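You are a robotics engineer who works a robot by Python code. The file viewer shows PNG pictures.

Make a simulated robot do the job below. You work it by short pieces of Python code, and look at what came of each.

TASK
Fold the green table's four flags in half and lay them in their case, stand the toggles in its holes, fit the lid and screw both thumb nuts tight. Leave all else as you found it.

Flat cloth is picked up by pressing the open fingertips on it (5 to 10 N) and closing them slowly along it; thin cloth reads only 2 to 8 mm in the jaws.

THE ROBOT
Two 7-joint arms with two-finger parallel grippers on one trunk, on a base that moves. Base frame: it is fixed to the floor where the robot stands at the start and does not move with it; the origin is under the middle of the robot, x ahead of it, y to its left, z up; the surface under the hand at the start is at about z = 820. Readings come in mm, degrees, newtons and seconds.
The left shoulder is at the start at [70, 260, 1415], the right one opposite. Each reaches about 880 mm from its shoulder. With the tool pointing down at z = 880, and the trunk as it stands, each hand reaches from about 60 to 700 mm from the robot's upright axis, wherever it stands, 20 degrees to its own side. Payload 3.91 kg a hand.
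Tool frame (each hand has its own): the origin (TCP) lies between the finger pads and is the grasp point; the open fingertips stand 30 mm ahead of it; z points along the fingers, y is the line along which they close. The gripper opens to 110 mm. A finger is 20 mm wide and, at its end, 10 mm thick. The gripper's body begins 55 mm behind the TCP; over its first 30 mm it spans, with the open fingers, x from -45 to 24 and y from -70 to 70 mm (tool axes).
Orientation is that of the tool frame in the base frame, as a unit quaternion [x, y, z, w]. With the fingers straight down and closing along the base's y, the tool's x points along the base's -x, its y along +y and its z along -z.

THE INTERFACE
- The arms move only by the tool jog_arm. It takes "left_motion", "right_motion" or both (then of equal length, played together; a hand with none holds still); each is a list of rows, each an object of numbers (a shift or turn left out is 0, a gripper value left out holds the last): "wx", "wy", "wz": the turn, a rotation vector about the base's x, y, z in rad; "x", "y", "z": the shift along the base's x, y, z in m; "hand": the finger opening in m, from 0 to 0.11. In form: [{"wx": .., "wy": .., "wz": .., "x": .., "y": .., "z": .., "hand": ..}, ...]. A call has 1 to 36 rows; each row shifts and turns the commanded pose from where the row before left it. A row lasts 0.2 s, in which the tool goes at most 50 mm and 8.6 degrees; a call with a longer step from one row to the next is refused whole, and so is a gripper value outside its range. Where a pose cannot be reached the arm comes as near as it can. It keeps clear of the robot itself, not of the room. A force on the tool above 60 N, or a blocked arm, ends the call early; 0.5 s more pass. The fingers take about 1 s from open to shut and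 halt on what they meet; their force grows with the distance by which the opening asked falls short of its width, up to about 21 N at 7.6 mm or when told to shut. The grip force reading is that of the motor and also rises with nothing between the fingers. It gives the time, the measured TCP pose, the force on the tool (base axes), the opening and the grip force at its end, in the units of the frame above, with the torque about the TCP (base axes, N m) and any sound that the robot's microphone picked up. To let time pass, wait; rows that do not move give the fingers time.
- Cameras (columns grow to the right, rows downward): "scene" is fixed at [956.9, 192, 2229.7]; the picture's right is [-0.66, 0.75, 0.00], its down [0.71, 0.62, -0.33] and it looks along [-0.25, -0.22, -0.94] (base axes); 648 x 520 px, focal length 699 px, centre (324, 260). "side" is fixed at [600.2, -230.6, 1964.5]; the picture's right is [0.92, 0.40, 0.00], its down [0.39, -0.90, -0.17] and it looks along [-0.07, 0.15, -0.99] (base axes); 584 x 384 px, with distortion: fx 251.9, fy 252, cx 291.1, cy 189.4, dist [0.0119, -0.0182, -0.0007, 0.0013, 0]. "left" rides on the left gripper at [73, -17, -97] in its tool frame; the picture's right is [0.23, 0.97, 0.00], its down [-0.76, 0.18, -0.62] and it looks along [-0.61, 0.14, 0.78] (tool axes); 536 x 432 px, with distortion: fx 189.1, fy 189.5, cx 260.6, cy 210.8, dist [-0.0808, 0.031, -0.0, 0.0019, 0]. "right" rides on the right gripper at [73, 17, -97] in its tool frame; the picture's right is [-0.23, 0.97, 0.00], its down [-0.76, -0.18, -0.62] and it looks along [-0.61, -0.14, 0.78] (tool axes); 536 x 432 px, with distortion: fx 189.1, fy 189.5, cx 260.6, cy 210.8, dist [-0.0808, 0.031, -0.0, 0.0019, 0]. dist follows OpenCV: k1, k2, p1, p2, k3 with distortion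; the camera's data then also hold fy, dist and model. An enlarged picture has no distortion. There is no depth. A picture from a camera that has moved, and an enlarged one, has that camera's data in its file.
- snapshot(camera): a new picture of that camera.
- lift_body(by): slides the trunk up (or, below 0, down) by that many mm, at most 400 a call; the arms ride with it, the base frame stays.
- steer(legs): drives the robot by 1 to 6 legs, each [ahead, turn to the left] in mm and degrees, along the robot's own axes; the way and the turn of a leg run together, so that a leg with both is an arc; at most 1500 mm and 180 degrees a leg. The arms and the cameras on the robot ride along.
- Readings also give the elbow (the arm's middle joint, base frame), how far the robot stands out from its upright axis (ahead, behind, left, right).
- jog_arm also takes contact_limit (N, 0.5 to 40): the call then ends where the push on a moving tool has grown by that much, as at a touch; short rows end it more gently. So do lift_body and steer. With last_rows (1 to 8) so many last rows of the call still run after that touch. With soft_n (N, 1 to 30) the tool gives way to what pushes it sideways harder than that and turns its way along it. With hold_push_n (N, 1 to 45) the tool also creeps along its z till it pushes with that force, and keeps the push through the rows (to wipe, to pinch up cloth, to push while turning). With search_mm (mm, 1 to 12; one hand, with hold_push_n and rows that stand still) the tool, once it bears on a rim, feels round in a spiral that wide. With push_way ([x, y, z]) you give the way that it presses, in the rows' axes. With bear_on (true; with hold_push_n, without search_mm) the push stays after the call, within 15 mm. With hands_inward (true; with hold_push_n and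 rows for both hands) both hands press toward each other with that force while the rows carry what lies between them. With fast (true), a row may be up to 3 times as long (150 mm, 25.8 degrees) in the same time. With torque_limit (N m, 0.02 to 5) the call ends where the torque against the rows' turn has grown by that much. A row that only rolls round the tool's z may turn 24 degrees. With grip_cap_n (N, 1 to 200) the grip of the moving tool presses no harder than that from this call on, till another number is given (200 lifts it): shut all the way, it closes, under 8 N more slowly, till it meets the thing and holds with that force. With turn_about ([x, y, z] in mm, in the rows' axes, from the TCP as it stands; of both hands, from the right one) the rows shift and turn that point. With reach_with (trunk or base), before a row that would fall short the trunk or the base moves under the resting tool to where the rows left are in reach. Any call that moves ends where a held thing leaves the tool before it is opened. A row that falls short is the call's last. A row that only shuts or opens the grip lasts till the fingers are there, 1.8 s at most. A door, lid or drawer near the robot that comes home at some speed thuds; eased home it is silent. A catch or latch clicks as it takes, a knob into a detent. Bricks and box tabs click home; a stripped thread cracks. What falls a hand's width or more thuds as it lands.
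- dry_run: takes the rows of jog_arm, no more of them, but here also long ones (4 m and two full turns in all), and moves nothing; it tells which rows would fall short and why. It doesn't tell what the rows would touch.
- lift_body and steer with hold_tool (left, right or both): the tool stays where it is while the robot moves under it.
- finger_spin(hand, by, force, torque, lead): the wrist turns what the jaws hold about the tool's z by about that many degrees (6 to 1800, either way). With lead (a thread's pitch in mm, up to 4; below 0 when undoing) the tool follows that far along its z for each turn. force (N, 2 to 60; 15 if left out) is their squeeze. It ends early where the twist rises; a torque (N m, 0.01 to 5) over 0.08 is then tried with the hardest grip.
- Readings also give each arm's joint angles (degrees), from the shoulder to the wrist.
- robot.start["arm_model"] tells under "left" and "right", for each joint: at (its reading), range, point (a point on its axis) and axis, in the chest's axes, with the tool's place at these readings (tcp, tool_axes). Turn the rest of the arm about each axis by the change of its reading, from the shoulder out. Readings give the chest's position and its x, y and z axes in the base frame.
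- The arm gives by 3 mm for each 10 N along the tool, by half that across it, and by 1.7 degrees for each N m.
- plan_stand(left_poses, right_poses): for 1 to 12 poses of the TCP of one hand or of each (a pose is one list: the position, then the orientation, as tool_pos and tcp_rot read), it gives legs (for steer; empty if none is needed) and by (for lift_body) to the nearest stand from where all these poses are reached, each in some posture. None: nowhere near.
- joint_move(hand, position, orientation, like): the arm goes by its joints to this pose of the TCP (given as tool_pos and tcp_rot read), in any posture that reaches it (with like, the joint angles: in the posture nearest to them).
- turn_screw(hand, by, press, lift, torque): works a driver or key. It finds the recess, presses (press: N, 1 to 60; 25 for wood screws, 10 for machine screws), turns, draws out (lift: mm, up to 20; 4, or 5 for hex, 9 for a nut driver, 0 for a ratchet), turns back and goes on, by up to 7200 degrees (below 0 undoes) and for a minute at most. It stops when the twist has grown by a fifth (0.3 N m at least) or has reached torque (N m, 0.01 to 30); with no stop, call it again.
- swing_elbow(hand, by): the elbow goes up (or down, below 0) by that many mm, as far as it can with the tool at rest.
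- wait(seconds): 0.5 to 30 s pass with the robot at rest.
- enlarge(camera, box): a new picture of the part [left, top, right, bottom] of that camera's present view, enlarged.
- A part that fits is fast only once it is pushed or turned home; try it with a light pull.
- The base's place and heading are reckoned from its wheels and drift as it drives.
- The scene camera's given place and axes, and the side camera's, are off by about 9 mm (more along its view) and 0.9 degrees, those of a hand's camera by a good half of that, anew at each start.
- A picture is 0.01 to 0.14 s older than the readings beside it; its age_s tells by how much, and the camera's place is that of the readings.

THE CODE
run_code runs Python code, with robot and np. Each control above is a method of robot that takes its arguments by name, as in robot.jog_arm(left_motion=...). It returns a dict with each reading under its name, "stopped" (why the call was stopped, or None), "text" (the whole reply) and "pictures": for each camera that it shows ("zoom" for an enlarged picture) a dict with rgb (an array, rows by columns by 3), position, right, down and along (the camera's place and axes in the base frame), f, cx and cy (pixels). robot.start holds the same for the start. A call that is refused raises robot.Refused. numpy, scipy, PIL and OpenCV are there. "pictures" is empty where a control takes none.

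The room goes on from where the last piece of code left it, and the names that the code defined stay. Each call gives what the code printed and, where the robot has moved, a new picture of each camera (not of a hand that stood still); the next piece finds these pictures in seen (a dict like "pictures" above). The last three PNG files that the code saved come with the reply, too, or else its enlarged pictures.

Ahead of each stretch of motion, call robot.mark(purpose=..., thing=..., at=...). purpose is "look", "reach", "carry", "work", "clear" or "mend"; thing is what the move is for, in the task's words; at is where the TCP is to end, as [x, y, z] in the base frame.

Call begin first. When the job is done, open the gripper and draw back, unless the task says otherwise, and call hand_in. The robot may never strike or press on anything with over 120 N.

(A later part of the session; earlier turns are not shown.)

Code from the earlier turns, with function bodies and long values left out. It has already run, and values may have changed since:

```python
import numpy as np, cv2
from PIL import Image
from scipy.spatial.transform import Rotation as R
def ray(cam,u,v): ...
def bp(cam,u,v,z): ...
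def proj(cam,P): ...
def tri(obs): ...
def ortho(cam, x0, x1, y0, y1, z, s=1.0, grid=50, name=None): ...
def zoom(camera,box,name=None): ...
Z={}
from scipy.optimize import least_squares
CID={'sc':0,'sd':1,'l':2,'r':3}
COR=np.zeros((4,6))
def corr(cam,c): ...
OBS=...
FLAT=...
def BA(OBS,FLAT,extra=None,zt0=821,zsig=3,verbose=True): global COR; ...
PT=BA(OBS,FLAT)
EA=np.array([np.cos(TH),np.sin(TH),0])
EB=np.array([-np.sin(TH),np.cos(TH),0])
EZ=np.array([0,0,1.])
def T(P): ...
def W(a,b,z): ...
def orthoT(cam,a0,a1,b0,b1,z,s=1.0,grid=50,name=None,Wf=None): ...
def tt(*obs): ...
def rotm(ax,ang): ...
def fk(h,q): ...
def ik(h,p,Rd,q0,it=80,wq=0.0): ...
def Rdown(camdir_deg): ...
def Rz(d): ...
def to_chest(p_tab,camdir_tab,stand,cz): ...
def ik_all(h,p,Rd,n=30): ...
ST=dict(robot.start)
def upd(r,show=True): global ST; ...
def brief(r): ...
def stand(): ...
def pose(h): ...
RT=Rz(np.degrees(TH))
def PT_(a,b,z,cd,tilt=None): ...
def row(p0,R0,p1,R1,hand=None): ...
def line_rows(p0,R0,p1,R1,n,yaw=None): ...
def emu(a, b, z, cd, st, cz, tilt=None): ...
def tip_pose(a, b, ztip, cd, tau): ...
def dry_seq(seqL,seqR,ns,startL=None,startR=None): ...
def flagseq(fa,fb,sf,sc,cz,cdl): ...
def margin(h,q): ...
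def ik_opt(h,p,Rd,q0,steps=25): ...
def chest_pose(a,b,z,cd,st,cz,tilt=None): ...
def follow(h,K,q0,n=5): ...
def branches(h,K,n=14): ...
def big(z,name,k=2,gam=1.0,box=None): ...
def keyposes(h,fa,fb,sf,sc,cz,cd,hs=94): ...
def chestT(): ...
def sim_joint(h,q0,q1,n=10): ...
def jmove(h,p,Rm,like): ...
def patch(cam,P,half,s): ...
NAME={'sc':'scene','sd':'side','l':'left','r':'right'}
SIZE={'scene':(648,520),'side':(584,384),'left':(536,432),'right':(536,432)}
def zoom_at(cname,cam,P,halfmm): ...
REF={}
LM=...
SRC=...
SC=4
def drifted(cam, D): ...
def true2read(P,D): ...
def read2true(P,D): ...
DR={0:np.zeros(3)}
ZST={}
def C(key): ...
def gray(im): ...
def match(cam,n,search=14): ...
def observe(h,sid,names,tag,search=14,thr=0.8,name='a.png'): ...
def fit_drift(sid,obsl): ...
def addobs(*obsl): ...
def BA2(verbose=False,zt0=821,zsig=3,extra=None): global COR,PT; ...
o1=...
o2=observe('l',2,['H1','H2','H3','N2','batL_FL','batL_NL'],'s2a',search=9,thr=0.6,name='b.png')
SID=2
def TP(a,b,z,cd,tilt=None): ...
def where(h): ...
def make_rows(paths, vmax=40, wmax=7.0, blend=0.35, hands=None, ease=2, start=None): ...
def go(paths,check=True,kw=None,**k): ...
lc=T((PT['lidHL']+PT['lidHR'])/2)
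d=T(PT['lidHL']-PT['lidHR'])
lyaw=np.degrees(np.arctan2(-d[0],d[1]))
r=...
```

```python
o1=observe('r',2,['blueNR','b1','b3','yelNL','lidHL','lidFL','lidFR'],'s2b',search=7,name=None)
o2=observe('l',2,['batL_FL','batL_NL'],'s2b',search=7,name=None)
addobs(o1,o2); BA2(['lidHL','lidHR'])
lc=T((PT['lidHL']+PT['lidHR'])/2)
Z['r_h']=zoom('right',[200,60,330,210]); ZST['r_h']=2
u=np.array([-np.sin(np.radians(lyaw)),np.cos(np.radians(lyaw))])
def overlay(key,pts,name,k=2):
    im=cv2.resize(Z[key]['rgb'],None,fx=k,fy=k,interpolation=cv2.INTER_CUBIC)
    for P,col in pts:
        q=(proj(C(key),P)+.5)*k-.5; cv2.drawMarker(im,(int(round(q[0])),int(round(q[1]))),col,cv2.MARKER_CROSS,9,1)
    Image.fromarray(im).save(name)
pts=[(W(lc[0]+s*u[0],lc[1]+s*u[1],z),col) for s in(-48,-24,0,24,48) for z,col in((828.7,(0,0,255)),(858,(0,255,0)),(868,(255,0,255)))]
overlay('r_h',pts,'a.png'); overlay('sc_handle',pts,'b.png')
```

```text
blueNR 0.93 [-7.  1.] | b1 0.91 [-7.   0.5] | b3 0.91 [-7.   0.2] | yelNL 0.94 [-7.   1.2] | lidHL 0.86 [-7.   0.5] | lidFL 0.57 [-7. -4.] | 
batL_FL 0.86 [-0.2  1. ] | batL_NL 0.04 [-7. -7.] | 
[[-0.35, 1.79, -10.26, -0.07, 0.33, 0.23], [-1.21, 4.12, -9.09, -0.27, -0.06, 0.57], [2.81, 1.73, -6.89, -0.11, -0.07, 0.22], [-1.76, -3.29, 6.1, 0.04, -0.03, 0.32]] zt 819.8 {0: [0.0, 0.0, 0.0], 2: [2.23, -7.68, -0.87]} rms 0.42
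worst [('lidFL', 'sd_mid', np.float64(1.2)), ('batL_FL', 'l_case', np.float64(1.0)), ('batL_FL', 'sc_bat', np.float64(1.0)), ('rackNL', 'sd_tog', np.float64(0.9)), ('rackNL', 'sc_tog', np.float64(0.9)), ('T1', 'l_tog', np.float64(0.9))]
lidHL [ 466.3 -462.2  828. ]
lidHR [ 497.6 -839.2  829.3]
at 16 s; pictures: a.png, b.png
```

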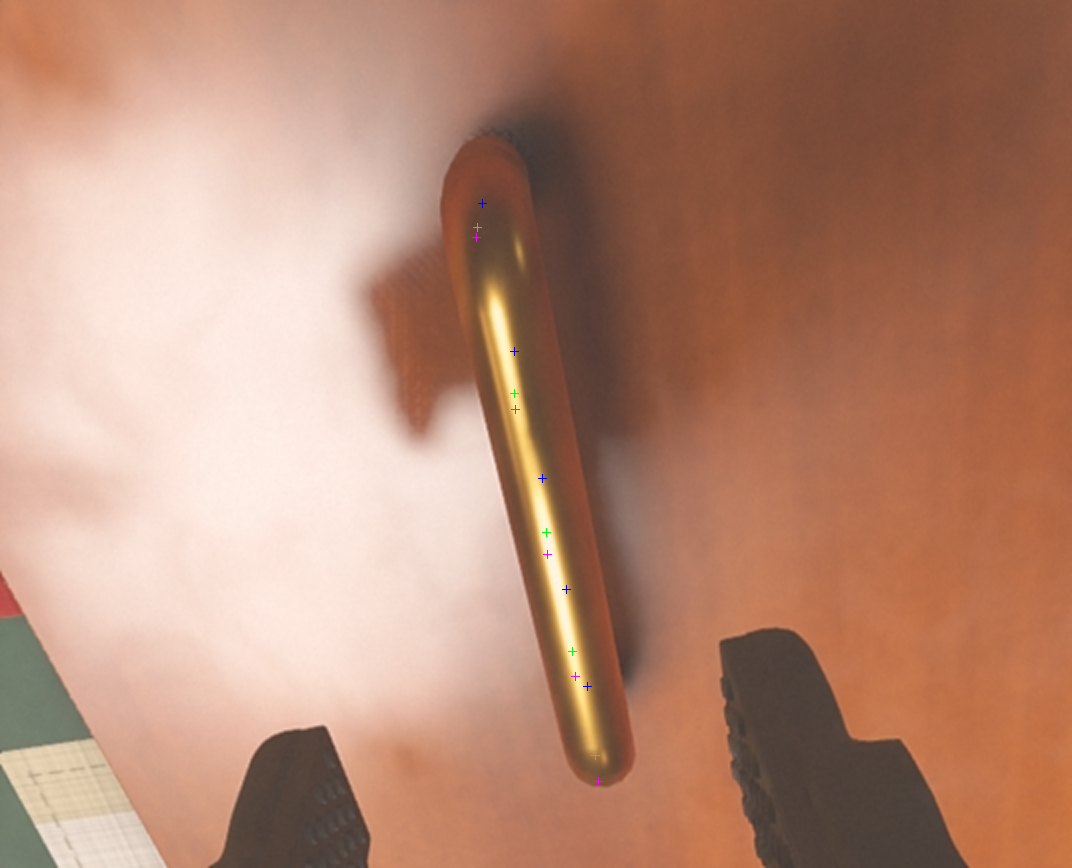

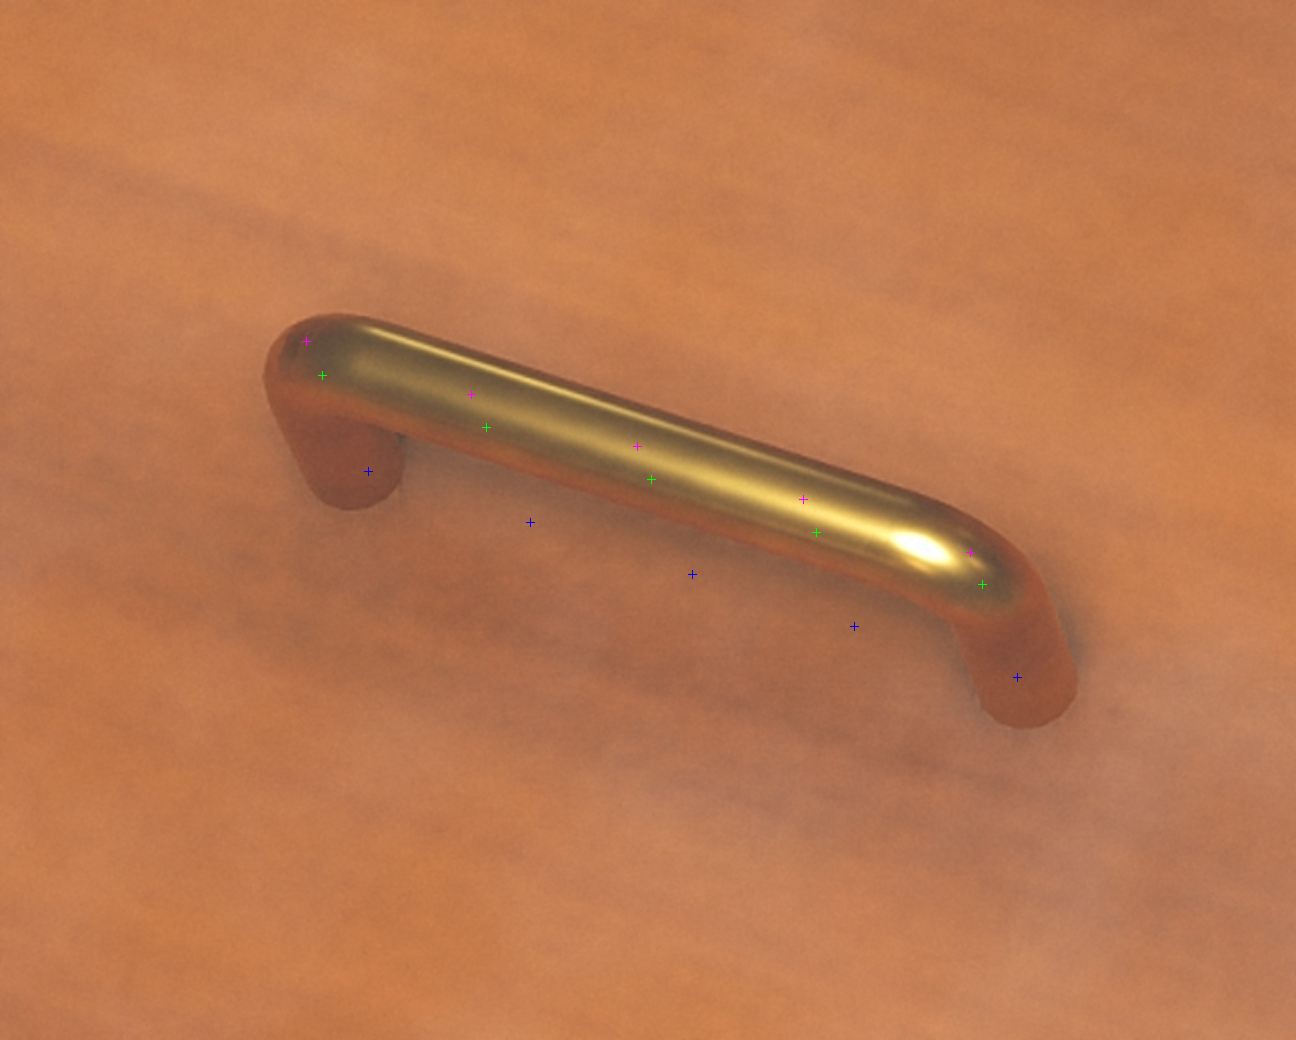

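```python
_match=match
def match(cam,n,search=14):
    sc,d,cur,xy=_match(cam,n,search)
    return (0 if np.abs(d).max()>search-0.3 else sc),d,cur,xy
o1=observe('r',2,['blueNR','b1','b3','yelNL','lidHL','lidFL','lidFR','blueNL'],'s2b',search=10,name='c.png')
addobs(o1); BA2(['lidHL','lidHR','H2','studL','studR','T2','N1','N2'])
lc=T((PT['lidHL']+PT['lidHR'])/2);d=T(PT['lidHL']-PT['lidHR']); lyaw=np.degrees(np.arctan2(-d[0],d[1])); print(lc,lyaw,where('right'))
u=np.array([-np.sin(np.radians(lyaw)),np.cos(np.radians(lyaw))])
pts=[(W(lc[0]+s*u[0],lc[1]+s*u[1],z),col) for s in(-50,-25,0,25,50) for z,col in((828.7,(0,0,255)),(863,(0,255,0)))]
p,Rm=pose('right'); w=ST['right_width']
pts+=[(read2true(p+Rm@[x,y*w/2,30],DR[2]),(255,255,255)) for x in(-10,0,10) for y in(-1,1)]
overlay('r_h',pts,'a.png')
```

```text
blueNR 0.99 [-1.5  0. ] | b1 0.99 [-1.8  0. ] | b3 1.00 [-2.2 -0.2] | yelNL 0.99 [-1.5  0. ] | lidHL 0.92 [-1.  0.] | lidFL 0.64 [-4.  -4.5] | blueNL 0.00 [-10.    6.5] | 
[[-0.11, 1.64, -11.04, -0.06, 0.32, 0.29], [-1.53, 3.66, -9.81, -0.28, -0.07, 0.63], [2.9, 1.6, -7.09, -0.11, -0.11, 0.26], [-1.83, -3.82, 5.41, 0.01, -0.1, 0.35]] zt 819.8 {0: [0.0, 0.0, 0.0], 2: [2.37, -7.51, -0.87]} rms 0.42
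worst [('lidFL', 'sd_mid', np.float64(1.2)), ('batL_FL', 'sc_bat', np.float64(1.0)), ('rackNL', 'sd_tog', np.float64(0.9)), ('batL_FL', 'l_case', np.float64(0.9)), ('T1', 'l_tog', np.float64(0.9)), ('rackNL', 'sc_tog', np.float64(0.9))]
lidHL [ 465.8 -462.3  827.9]
lidHR [ 496.6 -839.6  829.4]
H2 [787.4 186.8 845. ]
studL [787.4 229.9 905.3]
studR [ 785.3 -150.   906.3]
T2 [ 650.2 -229.2  868.6]
N1 [400.2 -10.  832. ]
N2 [487.1   0.7 832.5]
[ 481.2 -651.   828.7] 4.674673896161672 (array([ 486.9, -647.8,  951.7]), -85.1, [0.002, 0.004, -1.0])
at 16 s; pictures: c.png, a.png
```

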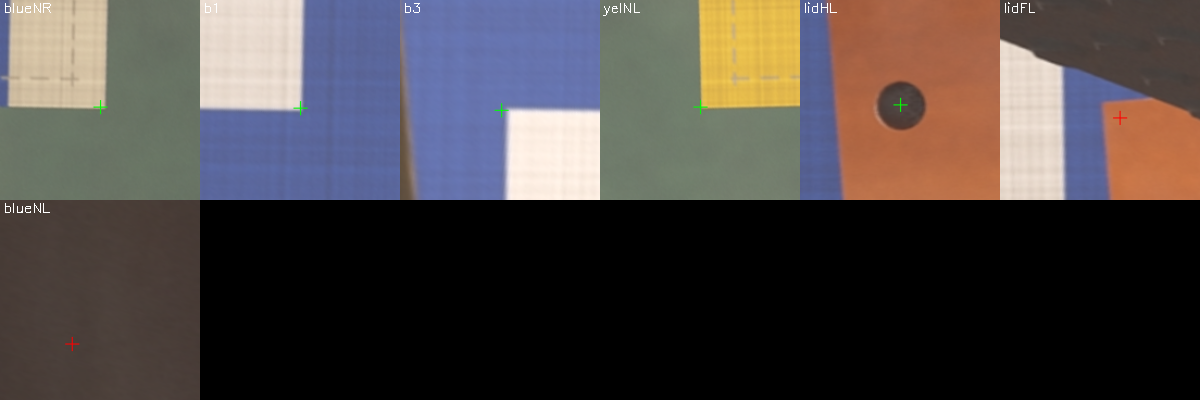

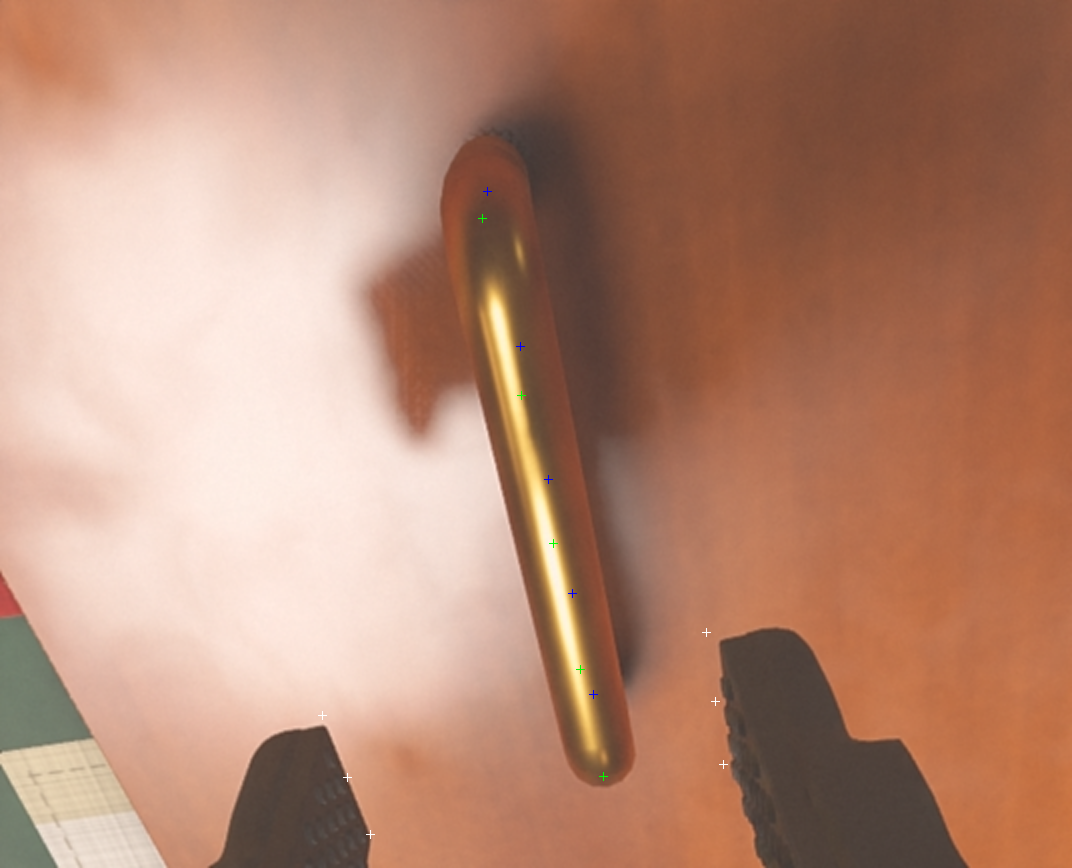

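```python
def grip(**w):
    return upd(robot.jog_arm(**{h+'_motion':[{'hand':v/1000}] for h,v in w.items()}))
robot.mark(purpose='reach',thing='lid',at=TP(lc[0],lc[1]-1,867,270+lyaw)[0].tolist())
r=go({'right':[TP(lc[0],lc[1]-1,867,270+lyaw)]},vmax=25)
r=grip(right=0)
print(ST['right_moment'])
```

```text
t 17.6 stopped: None
  left T [ 584.3  396.3 1070.4] camdir 55.1 zT [0.003, -0.001, -1.0] F [-0.3 -0.2  0.6] w 110.0 g 0.1 q [ 113.8   37.1 -127.4   80.7  -70.6   22.1    1.1]
  right T [ 488.8 -644.2  865.9] camdir -84.3 zT [-0.0, -0.003, -1.0] F [0.  0.1 0.1] w 50.5 g 0.1 q [  87.    73.4 -120.9   79.4  -56.6    4.8    7.1]
  stand [ 31.8 -41.8   5.5] chest z 1280.6
  true right (array([ 481.3, -652.2,  865.9]), -85.1, [-0.0, -0.003, -1.0]) err [ 0.2 -0.2 -1.1]
t 18.6 stopped: None
  left T [ 584.4  396.4 1070.2] camdir 54.9 zT [0.0, 0.0, -1.0] F [-0.2 -0.2  0.3] w 110.0 g 0.0 q [ 113.8   37.  -127.4   80.7  -70.6   22.1    1.1]
  right T [ 488.8 -644.   865.9] camdir -84.3 zT [0.003, -0.003, -1.0] F [ 0.5 -1.7  0.7] w 13.7 g 21.2 q [  87.1   73.5 -120.9   79.5  -56.6    4.7    7.2]
  stand [ 31.9 -41.8   5.5] chest z 1280.6
[-0.03, 0.0, -0.01]
at 19 s; pictures: scene, right, side
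```

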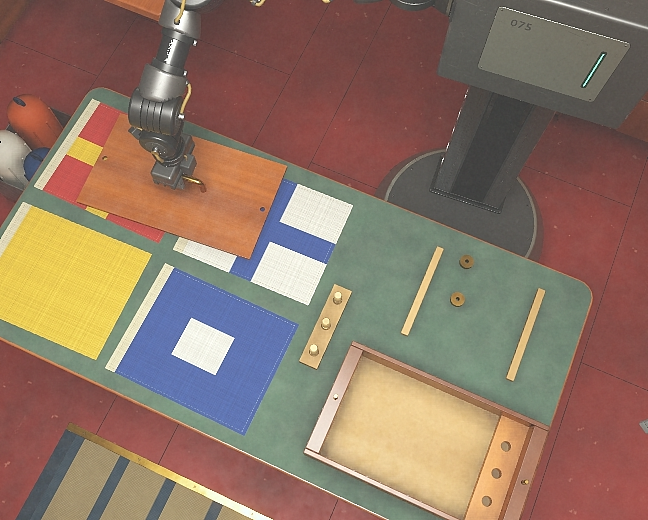

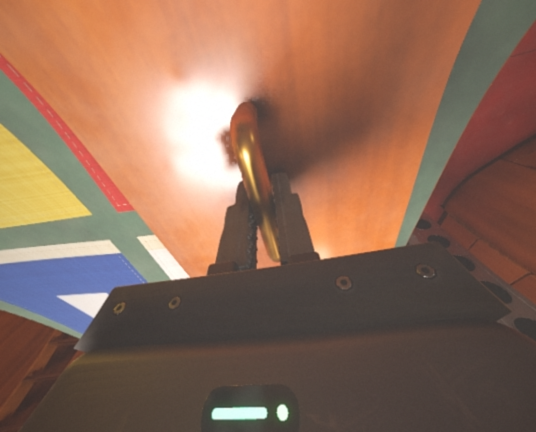

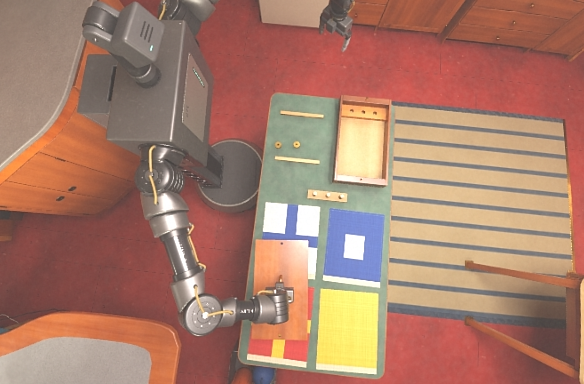

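```python
robot.mark(purpose='carry',thing='lid',at=TP(484,45,880,270)[0].tolist())
r=go({'right':[TP(lc[0],lc[1]-1,900,270+lyaw),TP(lc[0],lc[1]+25,955,270+lyaw)]},vmax=22)
print(ST['right_moment'])
```

```text
t 21.1 stopped: None
  left T [ 584.8  396.  1070.2] camdir 55.1 zT [0.0, 0.0, -1.0] F [-0.1 -0.3  0.6] w 110.0 g 0.0 q [ 113.8   37.1 -127.4   80.7  -70.6   22.1    1.1]
  right T [ 488.4 -617.3  954.9] camdir -84.7 zT [-0.003, -0.003, -1.0] F [-0.  -0.1 -6.6] w 13.7 g 21.0 q [  98.8   77.9 -114.2   90.5  -74.6    1.6   12.2]
  stand [ 31.8 -41.8   5.5] chest z 1280.6
  true right (array([ 481.3, -625.3,  954.9]), -85.5, [-0.003, -0.002, -1.0]) err [-0.1  0.7 -0.1]
[0.02, 0.0, -0.01]
at 21 s; pictures: scene, right, side
```

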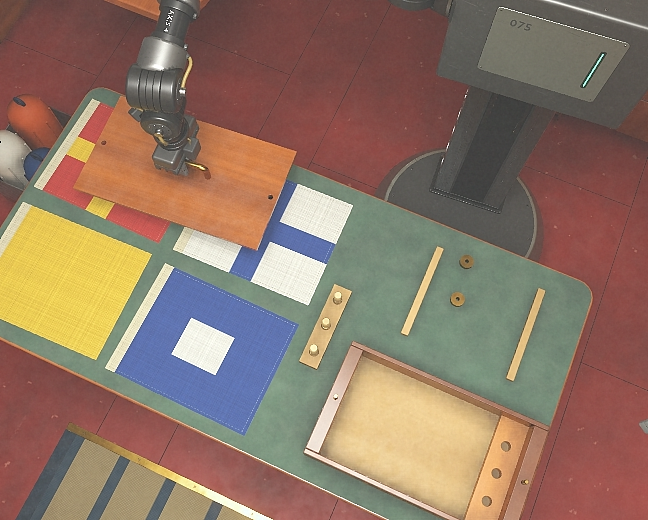

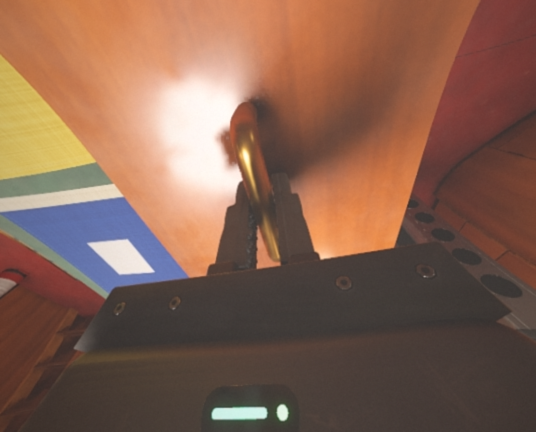

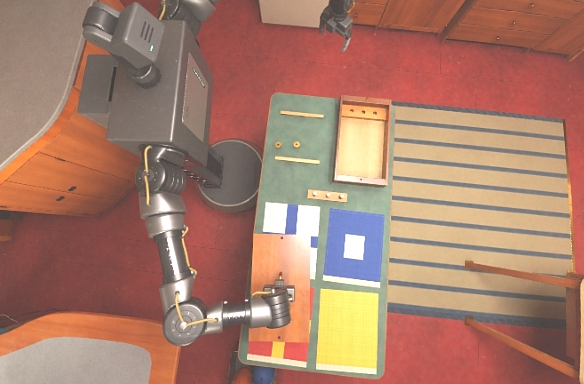

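```python
r=go({'right':[TP(483,-20,955,270.5),TP(484,45,945,270),TP(484,45,886,270)]},vmax=38,blend=0.3,ease=3)
if r:
    r=upd(robot.jog_arm(right_motion=[{'z':-0.002}]*8,contact_limit=5)); print(where('right'),ST['right_moment'])
```

```text
t 26.8 stopped: None
  left T [ 584.8  397.1 1069.5] camdir 55.1 zT [0.0, 0.0, -1.0] F [-0.4  0.1  0.4] w 110.0 g 0.1 q [ 113.6   37.1 -127.    80.6  -70.9   21.9    1. ]
  right T [480.5  53.8 885.9] camdir -89.3 zT [-0.003, 0.0, -1.0] F [-0.1 -0.1 -6.4] w 13.7 g 21.1 q [  86.6  -11.5 -114.    80.6  -66.4    0.5   97.2]
  stand [ 31.8 -41.8   5.5] chest z 1281.0
  true right (array([483.6,  45.9, 885.9]), -90.1, [-0.003, 0.0, -1.0]) err [-0.7  0.7 -0.1]
t 28.4 stopped: stopped in row 5 (right hand): the force on the tool changed by as much as was asked; the commanded pose now lies on the row's line, as far along as the tool got
  left T [ 585.   396.7 1069.5] camdir 55.1 zT [0.0, 0.0, -1.0] F [-0.2 -0.3  0. ] w 110.0 g 0.0 q [ 113.6   37.2 -127.    80.6  -70.9   21.9    1. ]
  right T [480.5  53.2 880.4] camdir -89.3 zT [-0.003, 0.0, -1.0] F [ 0.3 -0.1 -6.5] w 13.7 g 21.1 q [  85.9  -11.5 -114.3   80.   -66.1    0.1   96.7]
  stand [ 31.9 -41.8   5.5] chest z 1280.9
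(array([483.6,  45.2, 880.4]), -90.1, [-0.003, 0.0, -1.0]) [0.01, 0.04, 0.01]
at 28 s; pictures: scene, right, side
```

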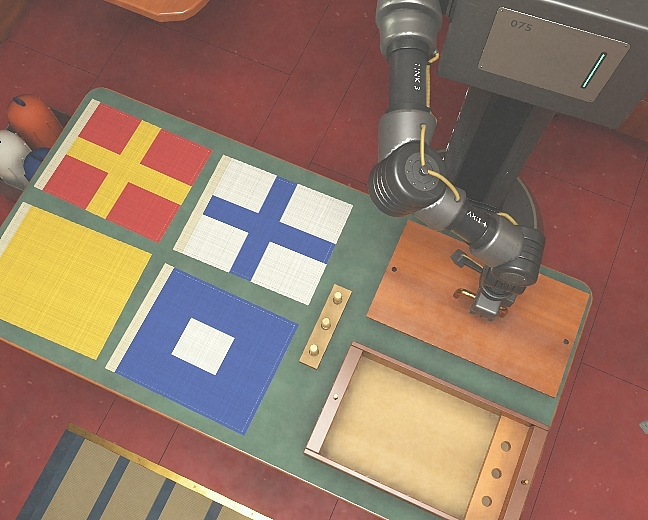

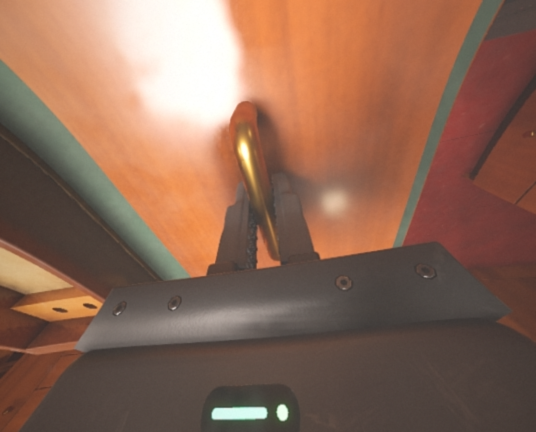

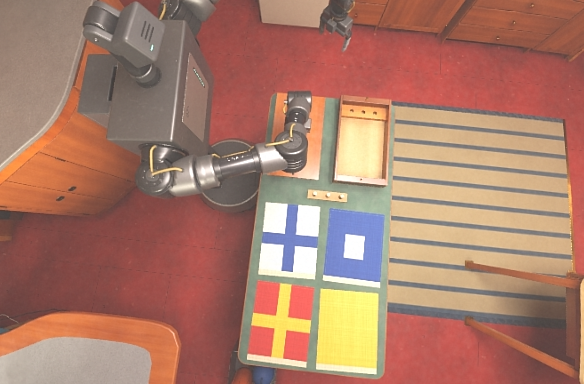

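```python
r=upd(robot.jog_arm(right_motion=[{'z':-0.002},{'z':-0.002},{},{}])); print(where('right'),ST['right_moment'])
```

```text
t 29.3 stopped: None
  left T [ 584.3  396.9 1069.7] camdir 55.1 zT [0.001, -0.002, -1.0] F [-0.2 -0.3  0.1] w 110.0 g 0.0 q [ 113.6   37.2 -127.    80.6  -70.9   21.9    1. ]
  right T [480.5  54.3 879.9] camdir -89.3 zT [0.001, -0.002, -1.0] F [1.3 0.5 3. ] w 13.7 g 21.6 q [  85.8  -11.8 -114.4   79.6  -66.2    0.1   96.6]
  stand [ 31.9 -41.8   5.5] chest z 1281.1
(array([483.6,  46.4, 879.9]), -90.1, [0.001, -0.002, -1.0]) [0.01, -0.01, -0.02]
at 29 s; pictures: scene, side
```

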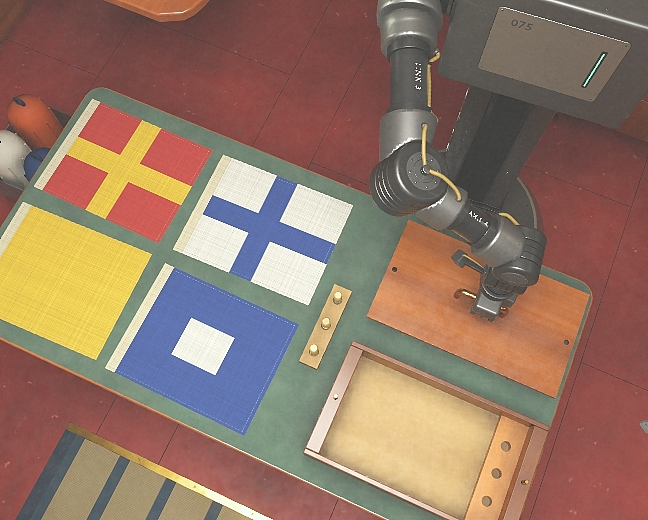

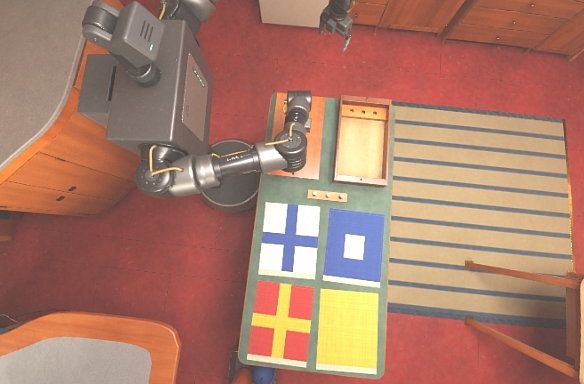

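```python
ZT=820.0
def flag_rect(cam,a0,a1,b0,b1,s=3,name=None):
    im=orthoT(cam,a0,a1,b0,b1,ZT,s,0)
    hsv=cv2.cvtColor(cv2.GaussianBlur(im,(0,0),1),cv2.COLOR_RGB2HSV).astype(int)
    green=(hsv[...,0]>40)&(hsv[...,0]<92)&(hsv[...,2]<175)
    m=cv2.morphologyEx((~green).astype(np.uint8),cv2.MORPH_OPEN,np.ones((7,7)))
    n,lab=cv2.connectedComponents(m); k=lab[im.shape[0]//2,im.shape[1]//2]
    cs,_=cv2.findContours((lab==k).astype(np.uint8),cv2.RETR_EXTERNAL,cv2.CHAIN_APPROX_NONE)
    rc=cv2.minAreaRect(max(cs,key=len)); bx=cv2.boxPoints(rc)
    cn=np.c_[a1-(bx[:,1]+.5)/s,b1-(bx[:,0]+.5)/s]; c=cn.mean(0)
    e=[cn[1]-cn[0],cn[2]-cn[1]]; e.sort(key=np.linalg.norm); sh=e[0]*np.sign(e[0][0])
    cv2.polylines(im,[bx.astype(np.int32)],True,(255,0,255),1)
    if name: Image.fromarray(im).save(name)
    return dict(c=c,yaw=np.degrees(np.arctan2(sh[1],sh[0])),w=np.linalg.norm(e[0]),l=np.linalg.norm(e[1]))
FL={}
Z['sc_cross']=zoom('scene',[160,140,365,315]); FL['cross']=flag_rect(C('sc_cross'),355,645,-618,-265,name='a.png')
Z['sc_red']=zoom('scene',[20,85,225,255]); FL['red']=flag_rect(C('sc_red'),355,645,-962,-615,name='b.png')
Z['sc_blue']=zoom('scene',[90,250,310,445]); FL['blue']=flag_rect(C('sc_blue'),645,935,-618,-265)
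Z['sd_yel']=zoom('side',[300,275,400,380]); FL['yel']=flag_rect(C('sd_yel'),640,925,-962,-615,name='c.png')
print(FL)
```

```text
{'cross': {'c': array([ 499.8, -443. ], dtype=float32), 'yaw': np.float32(0.6437398), 'w': np.float32(250.49356), 'l': np.float32(320.29065)}, 'red': {'c': array([ 497.9, -792.5], dtype=float32), 'yaw': np.float32(-1.3266125), 'w': np.float32(251.85251), 'l': np.float32(321.65408)}, 'blue': {'c': array([ 789.2, -444.7], dtype=float32), 'yaw': np.float32(-1.3219789), 'w': np.float32(250.7615), 'l': np.float32(320.35577)}, 'yel': {'c': array([ 781.9, -792.9], dtype=float32), 'yaw': np.float32(1.2334439), 'w': np.float32(254.27443), 'l': np.float32(323.44897)}}
at 29 s; pictures: a.png, b.png, c.png
```

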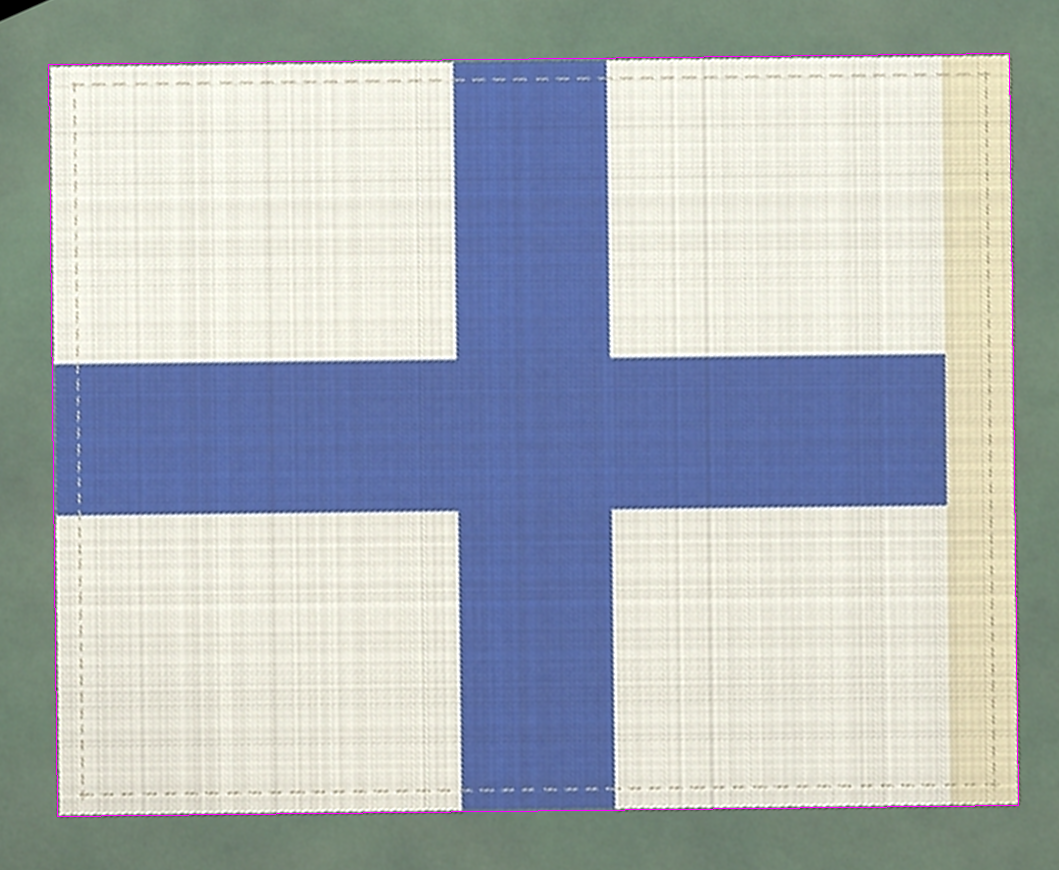

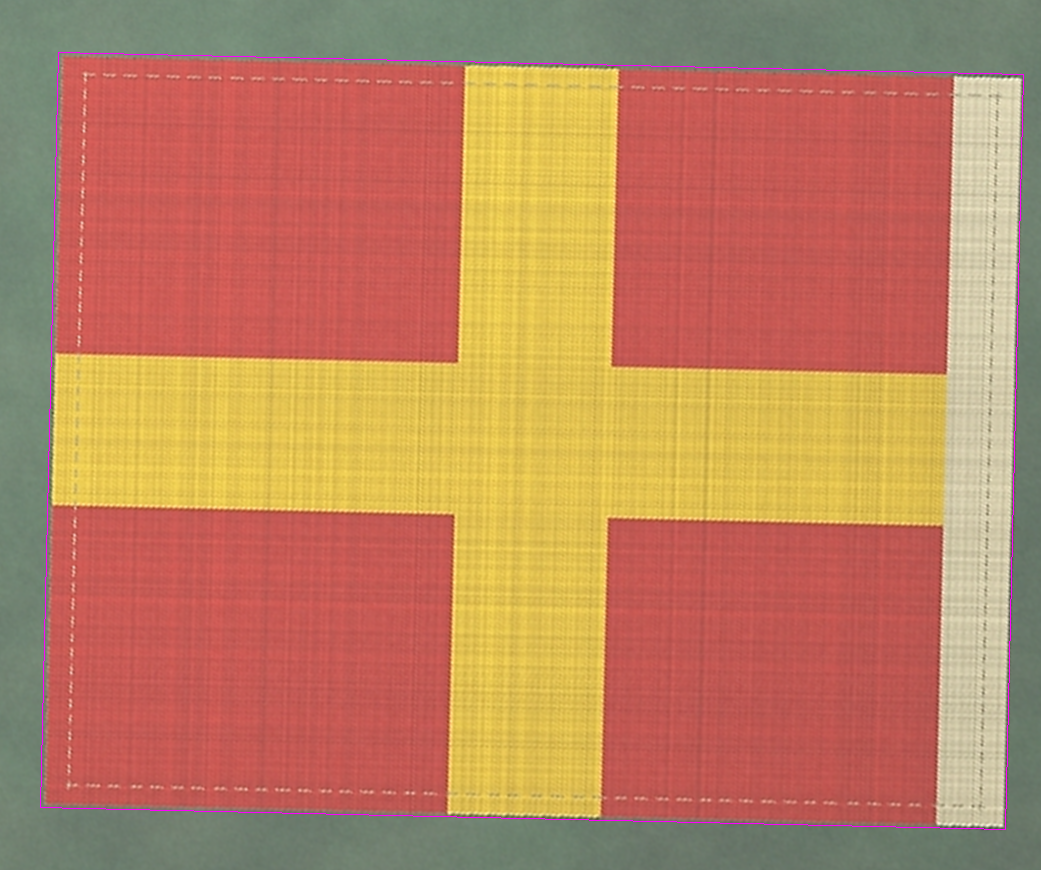

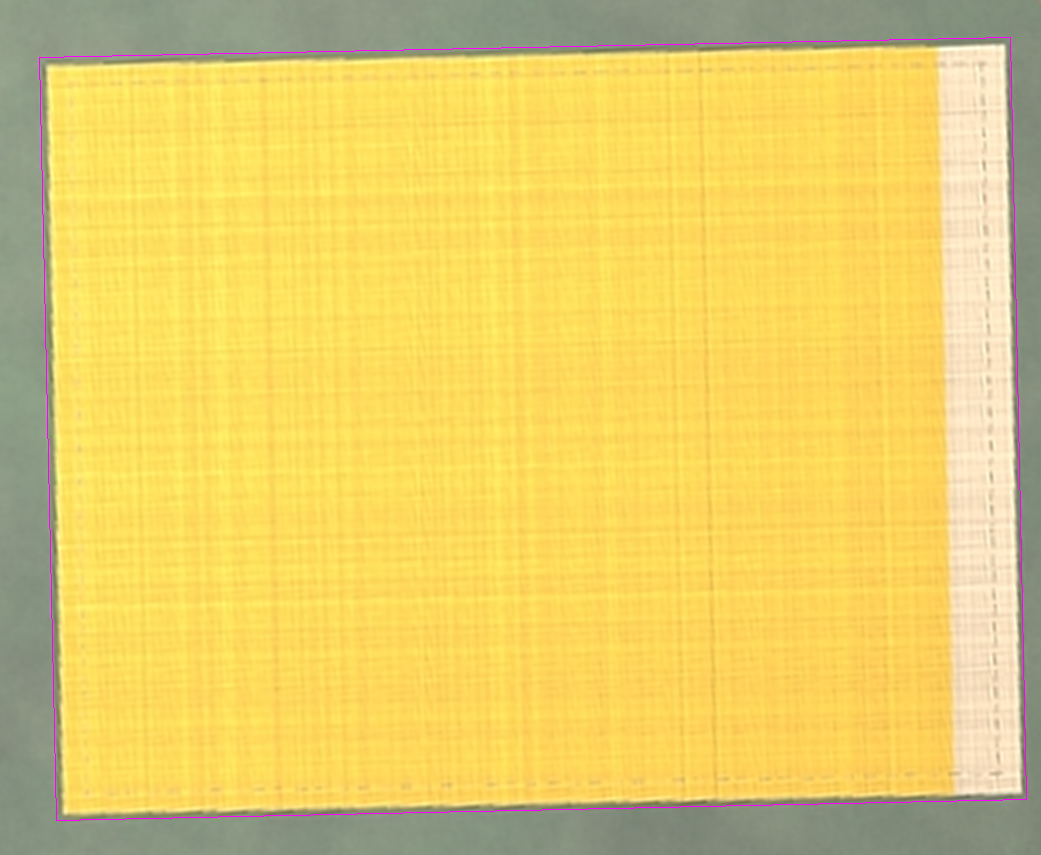

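```python
def tstand():
    s=stand(); p=T(read2true(W(s[0],s[1],0),DR[SID])); return np.array([p[0],p[1],s[2]+DR[SID][2]])
def FP(a,b,z,cd,st,tilt=None,dcz=0):
    # reading-frame pose now, which becomes that table pose once the robot has the (true) stand st
    p,Rm=PT_(a,b,z,cd,tilt); s=stand(); Q=Rz(s[2]-st[2])
    return W(s[0],s[1],-dcz)+Q@(p-W(st[0],st[1],0)),Q@Rm
def add_lm(n,a,b,key,half=13):
    PT[n]=W(a,b,ZT); uv=proj(C(key),PT[n]); OBS[n]=[(key,*uv)]; FLAT.append(n); REF[n]=patch(C(key),PT[n],half,SC)[0]
def fl_pt(f,u,v):
    y=np.radians(FL[f]['yaw']); return FL[f]['c']+u*np.array([np.cos(y),np.sin(y)])+v*np.array([-np.sin(y),np.cos(y)])
for f in('cross','red'):
    for i,(u_,v_) in enumerate([(25,25),(25,-25),(-25,25),(-25,-25),(125,25),(-125,25),(125,-25),(-125,-25),(125,160),(-125,160),(25,-138),(-25,-138)]):
        add_lm(f+str(i),*fl_pt(f,u_,v_),'sc_'+f)
for i,(u_,v_) in enumerate([(42,53),(42,-53),(-42,53),(-42,-53)]): pass
HS=94
def pinch_poses(f,z,st=None):
    out={}
    for h,s,cd in(('left',1,0),('right',-1,180)):
        a,b=fl_pt(f,s*HS,0); cd=cd+FL[f]['yaw']
        out[h]=TP(a,b,z,cd) if st is None else FP(a,b,z,cd,st)
    return out
ts=tstand(); sf=np.array([ts[0],ts[1],-50]); print(ts)
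pp=pinch_poses('cross',985,sf)
pl,Rl=pose('left'); pr,Rr=pose('right')
paths={'right':[(pr+[0,0,75],Rr),pp['right']],'left':[(pl+0.3*(pp['left'][0]-pl),Rl),pp['left']]}
rows=make_rows(paths); print(len(rows['left_motion']),robot.dry_run(**rows)['text'])
robot.mark(purpose='clear',thing='lid',at=(pr+[0,0,75]).tolist())
r=grip(right=60)
robot.mark(purpose='reach',thing='white flag with blue cross',at=pinch_poses('cross',851)['right'][0].tolist())
r=go(paths,hands={'left':60})
if r: r=upd(robot.steer(legs=[[0,float((sf[2]-ts[2])/1.015)]]))
```

```text
[ 33.6 -43.    4.6]
9 every row is in reach
t 31.1 stopped: None
  left T [ 584.2  397.  1069.8] camdir 55.1 zT [0.001, -0.002, -1.0] F [ 0.1 -0.1  0. ] w 110.0 g 0.1 q [ 113.6   37.2 -127.    80.6  -70.9   21.9    1. ]
  right T [480.2  54.6 879.8] camdir -89.3 zT [-0.003, -0.002, -1.0] F [0.  0.  0.1] w 59.6 g 0.0 q [  85.7  -11.8 -114.4   79.5  -66.2    0.2   96.5]
  stand [ 31.9 -41.8   5.5] chest z 1281.0
t 33.4 stopped: None
  left T [678.3 193.4 985.4] camdir 56.1 zT [0.001, 0.003, -1.0] F [-0.1 -0.2  0.4] w 59.5 g 0.1 q [  97.6    6.  -123.8   52.   -67.5   25.6    9.9]
  right T [573.6  36.6 982.1] camdir -123.5 zT [0.002, 0.001, -1.0] F [ 0.   0.  -0.2] w 59.6 g 0.1 q [  96.    -9.  -109.6   68.1  -72.9   12.9  116.7]
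  stand [ 31.8 -41.8   5.5] chest z 1278.7
  true right (array([576.5,  27.3, 982.1]), -124.4, [0.002, 0.001, -1.0]) err [ 0.6 -0.9 -2.9]
  true left (array([683.5, 182.5, 985.4]), 55.2, [0.001, 0.003, -1.0]) err [ 0.3 -0.3  0.4]
t 36.9 stopped: None
  left T [ 592.9 -443.9  985.6] camdir 0.4 zT [0.004, -0.003, -1.0] F [-0.2  0.1  0.2] w 59.5 g 0.0 q [  97.6    6.1 -123.6   52.1  -67.6   25.5    9.9]
  right T [ 404.6 -446.3  981.9] camdir -179.2 zT [0.002, -0.002, -1.0] F [-0.  -0.1 -0.2] w 59.6 g 0.0 q [  96.    -9.  -109.6   68.   -72.9   12.8  116.6]
  stand [ 30.1 -44.4 -50.5] chest z 1278.7
at 37 s; pictures: scene, right, left, side
```

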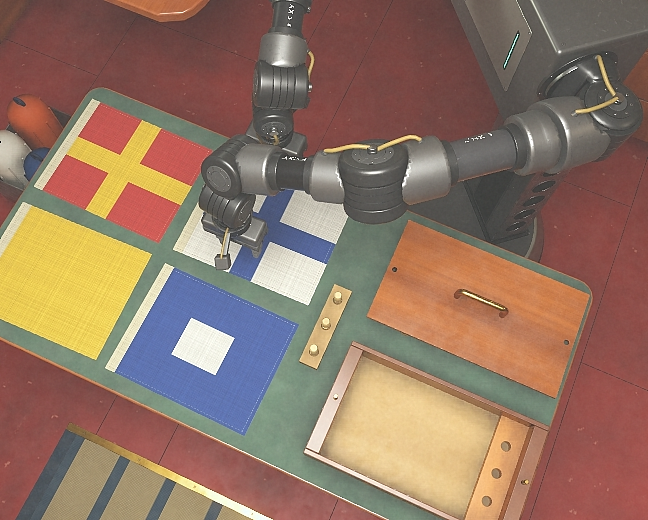

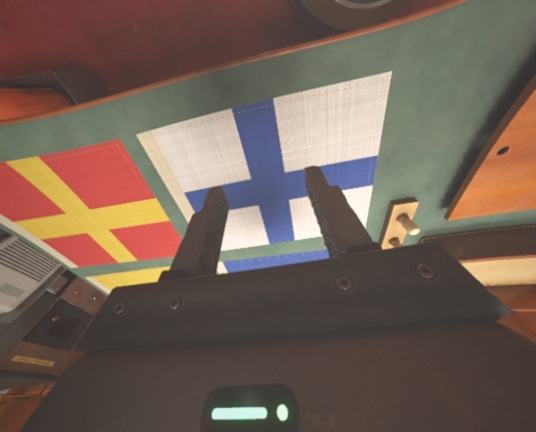

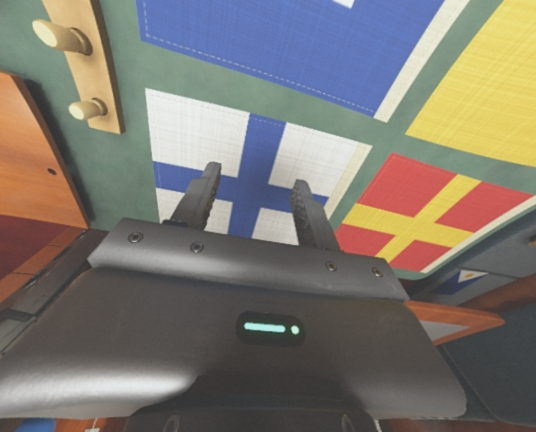

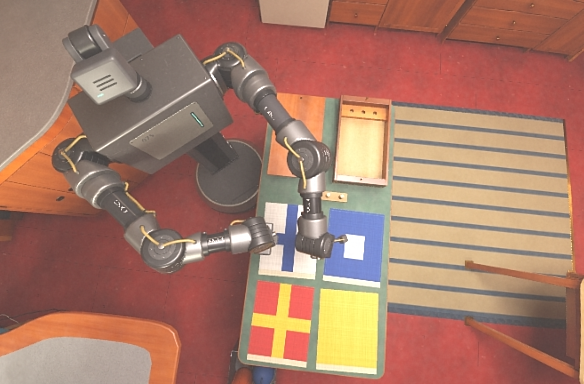

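```python
GONE=['lidHL','lidHR','lidFL','lidFR','N1','N2','batL_FL','batL_NL','batR_FL','batR_NR']
def new_stand(guess=None):
    global SID
    old=DR[SID].copy(); SID=max(DR)+1; DR[SID]=old if guess is None else np.array(guess,float)
def relocate(nl,nr,tag,search=16,ba=True):
    ol=observe('l',SID,nl,tag,search=search,thr=0.85,name=None) if nl else {}
    orr=observe('r',SID,nr,tag,search=search,thr=0.85,name=None) if nr else {}
    fit_drift(SID,[ol,orr])
    def keep(o): return {n:ob for n,ob in o.items() if np.linalg.norm((bp(C(ob[0]),ob[1],ob[2],PT[n][2])-PT[n]))<6}
    ol,orr=keep(ol),keep(orr); print('kept',list(ol),list(orr))
    if ba: addobs(ol,orr); BA2(zt0=ZT0,zsig=ZSIG)
    return ol,orr
ZT0,ZSIG=821,3
new_stand([0,0,0])
oo=relocate(['crossFL','crossFR' if 'crossFR' in REF else 'cross4','cross6','cross0','cross1','cross2','cross3','c3','c4','blueNL','blueNR','yelNL','rackNR','rackNL','T1','T2','red0','red1','red8'],['crossNL','cross5','cross7','cross2','cross3','cross0','cross1','c3','c4','red0','red1','red2','red3','red9','red5','rackNR','rackNL','T1'],'s3a',search=12)
print(where('left'),where('right'))
```

```text
crossFL 0.00 [ -5.8 -11.8] | cross4 1.00 [ -7.5 -10.5] | cross6 0.99 [ -8.2 -10.2] | cross0 0.99 [-6.5 -9.2] | cross1 1.00 [-7.5 -9. ] | cross2 0.99 [-6.2 -8.5] | cross3 0.99 [-7.  -7.8] | c3 0.99 [-4.2 -9.5] | c4 0.99 [ -4.8 -10.5] | blueNL 0.00 [ -6.2 -12. ] | blueNR 1.00 [-10.5  -9.8] | yelNL 0.98 [-11.2  -9.5] | rackNR 0.92 [ -4.8 -10.8] | rackNL 0.89 [4.  6.5] | T1 0.00 [ -4.5 -12. ] | T2 0.00 [ -5.2 -12. ] | red0 0.00 [-12.   -6.8] | red1 0.00 [-12.   -6.8] | red8 0.99 [-11.  -9.] | 
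crossNL 0.99 [-6.5 -4.8] | cross5 0.99 [-8.8 -4.8] | cross7 0.98 [-9.8 -4.8] | cross2 0.99 [-8.8 -6.2] | cross3 0.99 [-9.8 -6.2] | cross0 0.99 [-8.8 -7.5] | cross1 1.00 [-9.8 -7.5] | c3 0.99 [-6.8 -6.5] | c4 0.99 [-6.5 -7.8] | red0 0.00 [-12.   -8.2] | red1 0.00 [-12.  -9.] | red2 0.00 [-12.   -7.2] | red3 0.00 [-12.  -8.] | red9 0.00 [-12.   -5.2] | red5 0.00 [-12.   -5.8] | rackNR 0.94 [-5.  -7.8] | rackNL 0.89 [-5.  -7.8] | T1 0.88 [-5.5 -8.8] | 
drift [0.97, 7.88, 0.94] rms 2.64
kept ['cross4', 'cross6', 'cross0', 'cross1', 'cross2', 'cross3', 'c3', 'c4', 'blueNR', 'yelNL', 'rackNR', 'red8'] ['crossNL', 'cross5', 'cross7', 'cross2', 'cross3', 'cross0', 'cross1', 'c3', 'c4', 'rackNR', 'rackNL', 'T1']
[[-4.16, -0.98, -10.65, -0.15, 0.45, 0.27], [-2.27, 8.23, -10.0, -0.1, -0.03, 0.64], [1.3, 2.08, -7.98, -0.19, -0.01, 0.36], [-3.1, -3.76, 6.23, 0.01, -0.02, 0.41]] zt 819.4 {0: [0.0, 0.0, 0.0], 2: [2.44, -7.51, -0.97], 3: [1.69, 7.72, 0.88]} rms 0.45
worst [('batL_FL', 'l_case', np.float64(1.3)), ('lidFL', 'sd_mid', np.float64(1.3)), ('rackNR', 'r_tog', np.float64(1.1)), ('T1', 'l_tog', np.float64(1.1)), ('batL_NL', 'sd_nut', np.float64(1.0)), ('rackNL', 'sd_tog', np.float64(1.0))]
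(array([ 601.4, -435.2,  985.6]), 1.3, [0.004, -0.003, -1.0]) (array([ 413.1, -440.5,  981.9]), -178.3, [0.002, -0.002, -1.0])
at 37 s; pictures: 184_zoom.png, 185_zoom.png, 186_zoom.png
```

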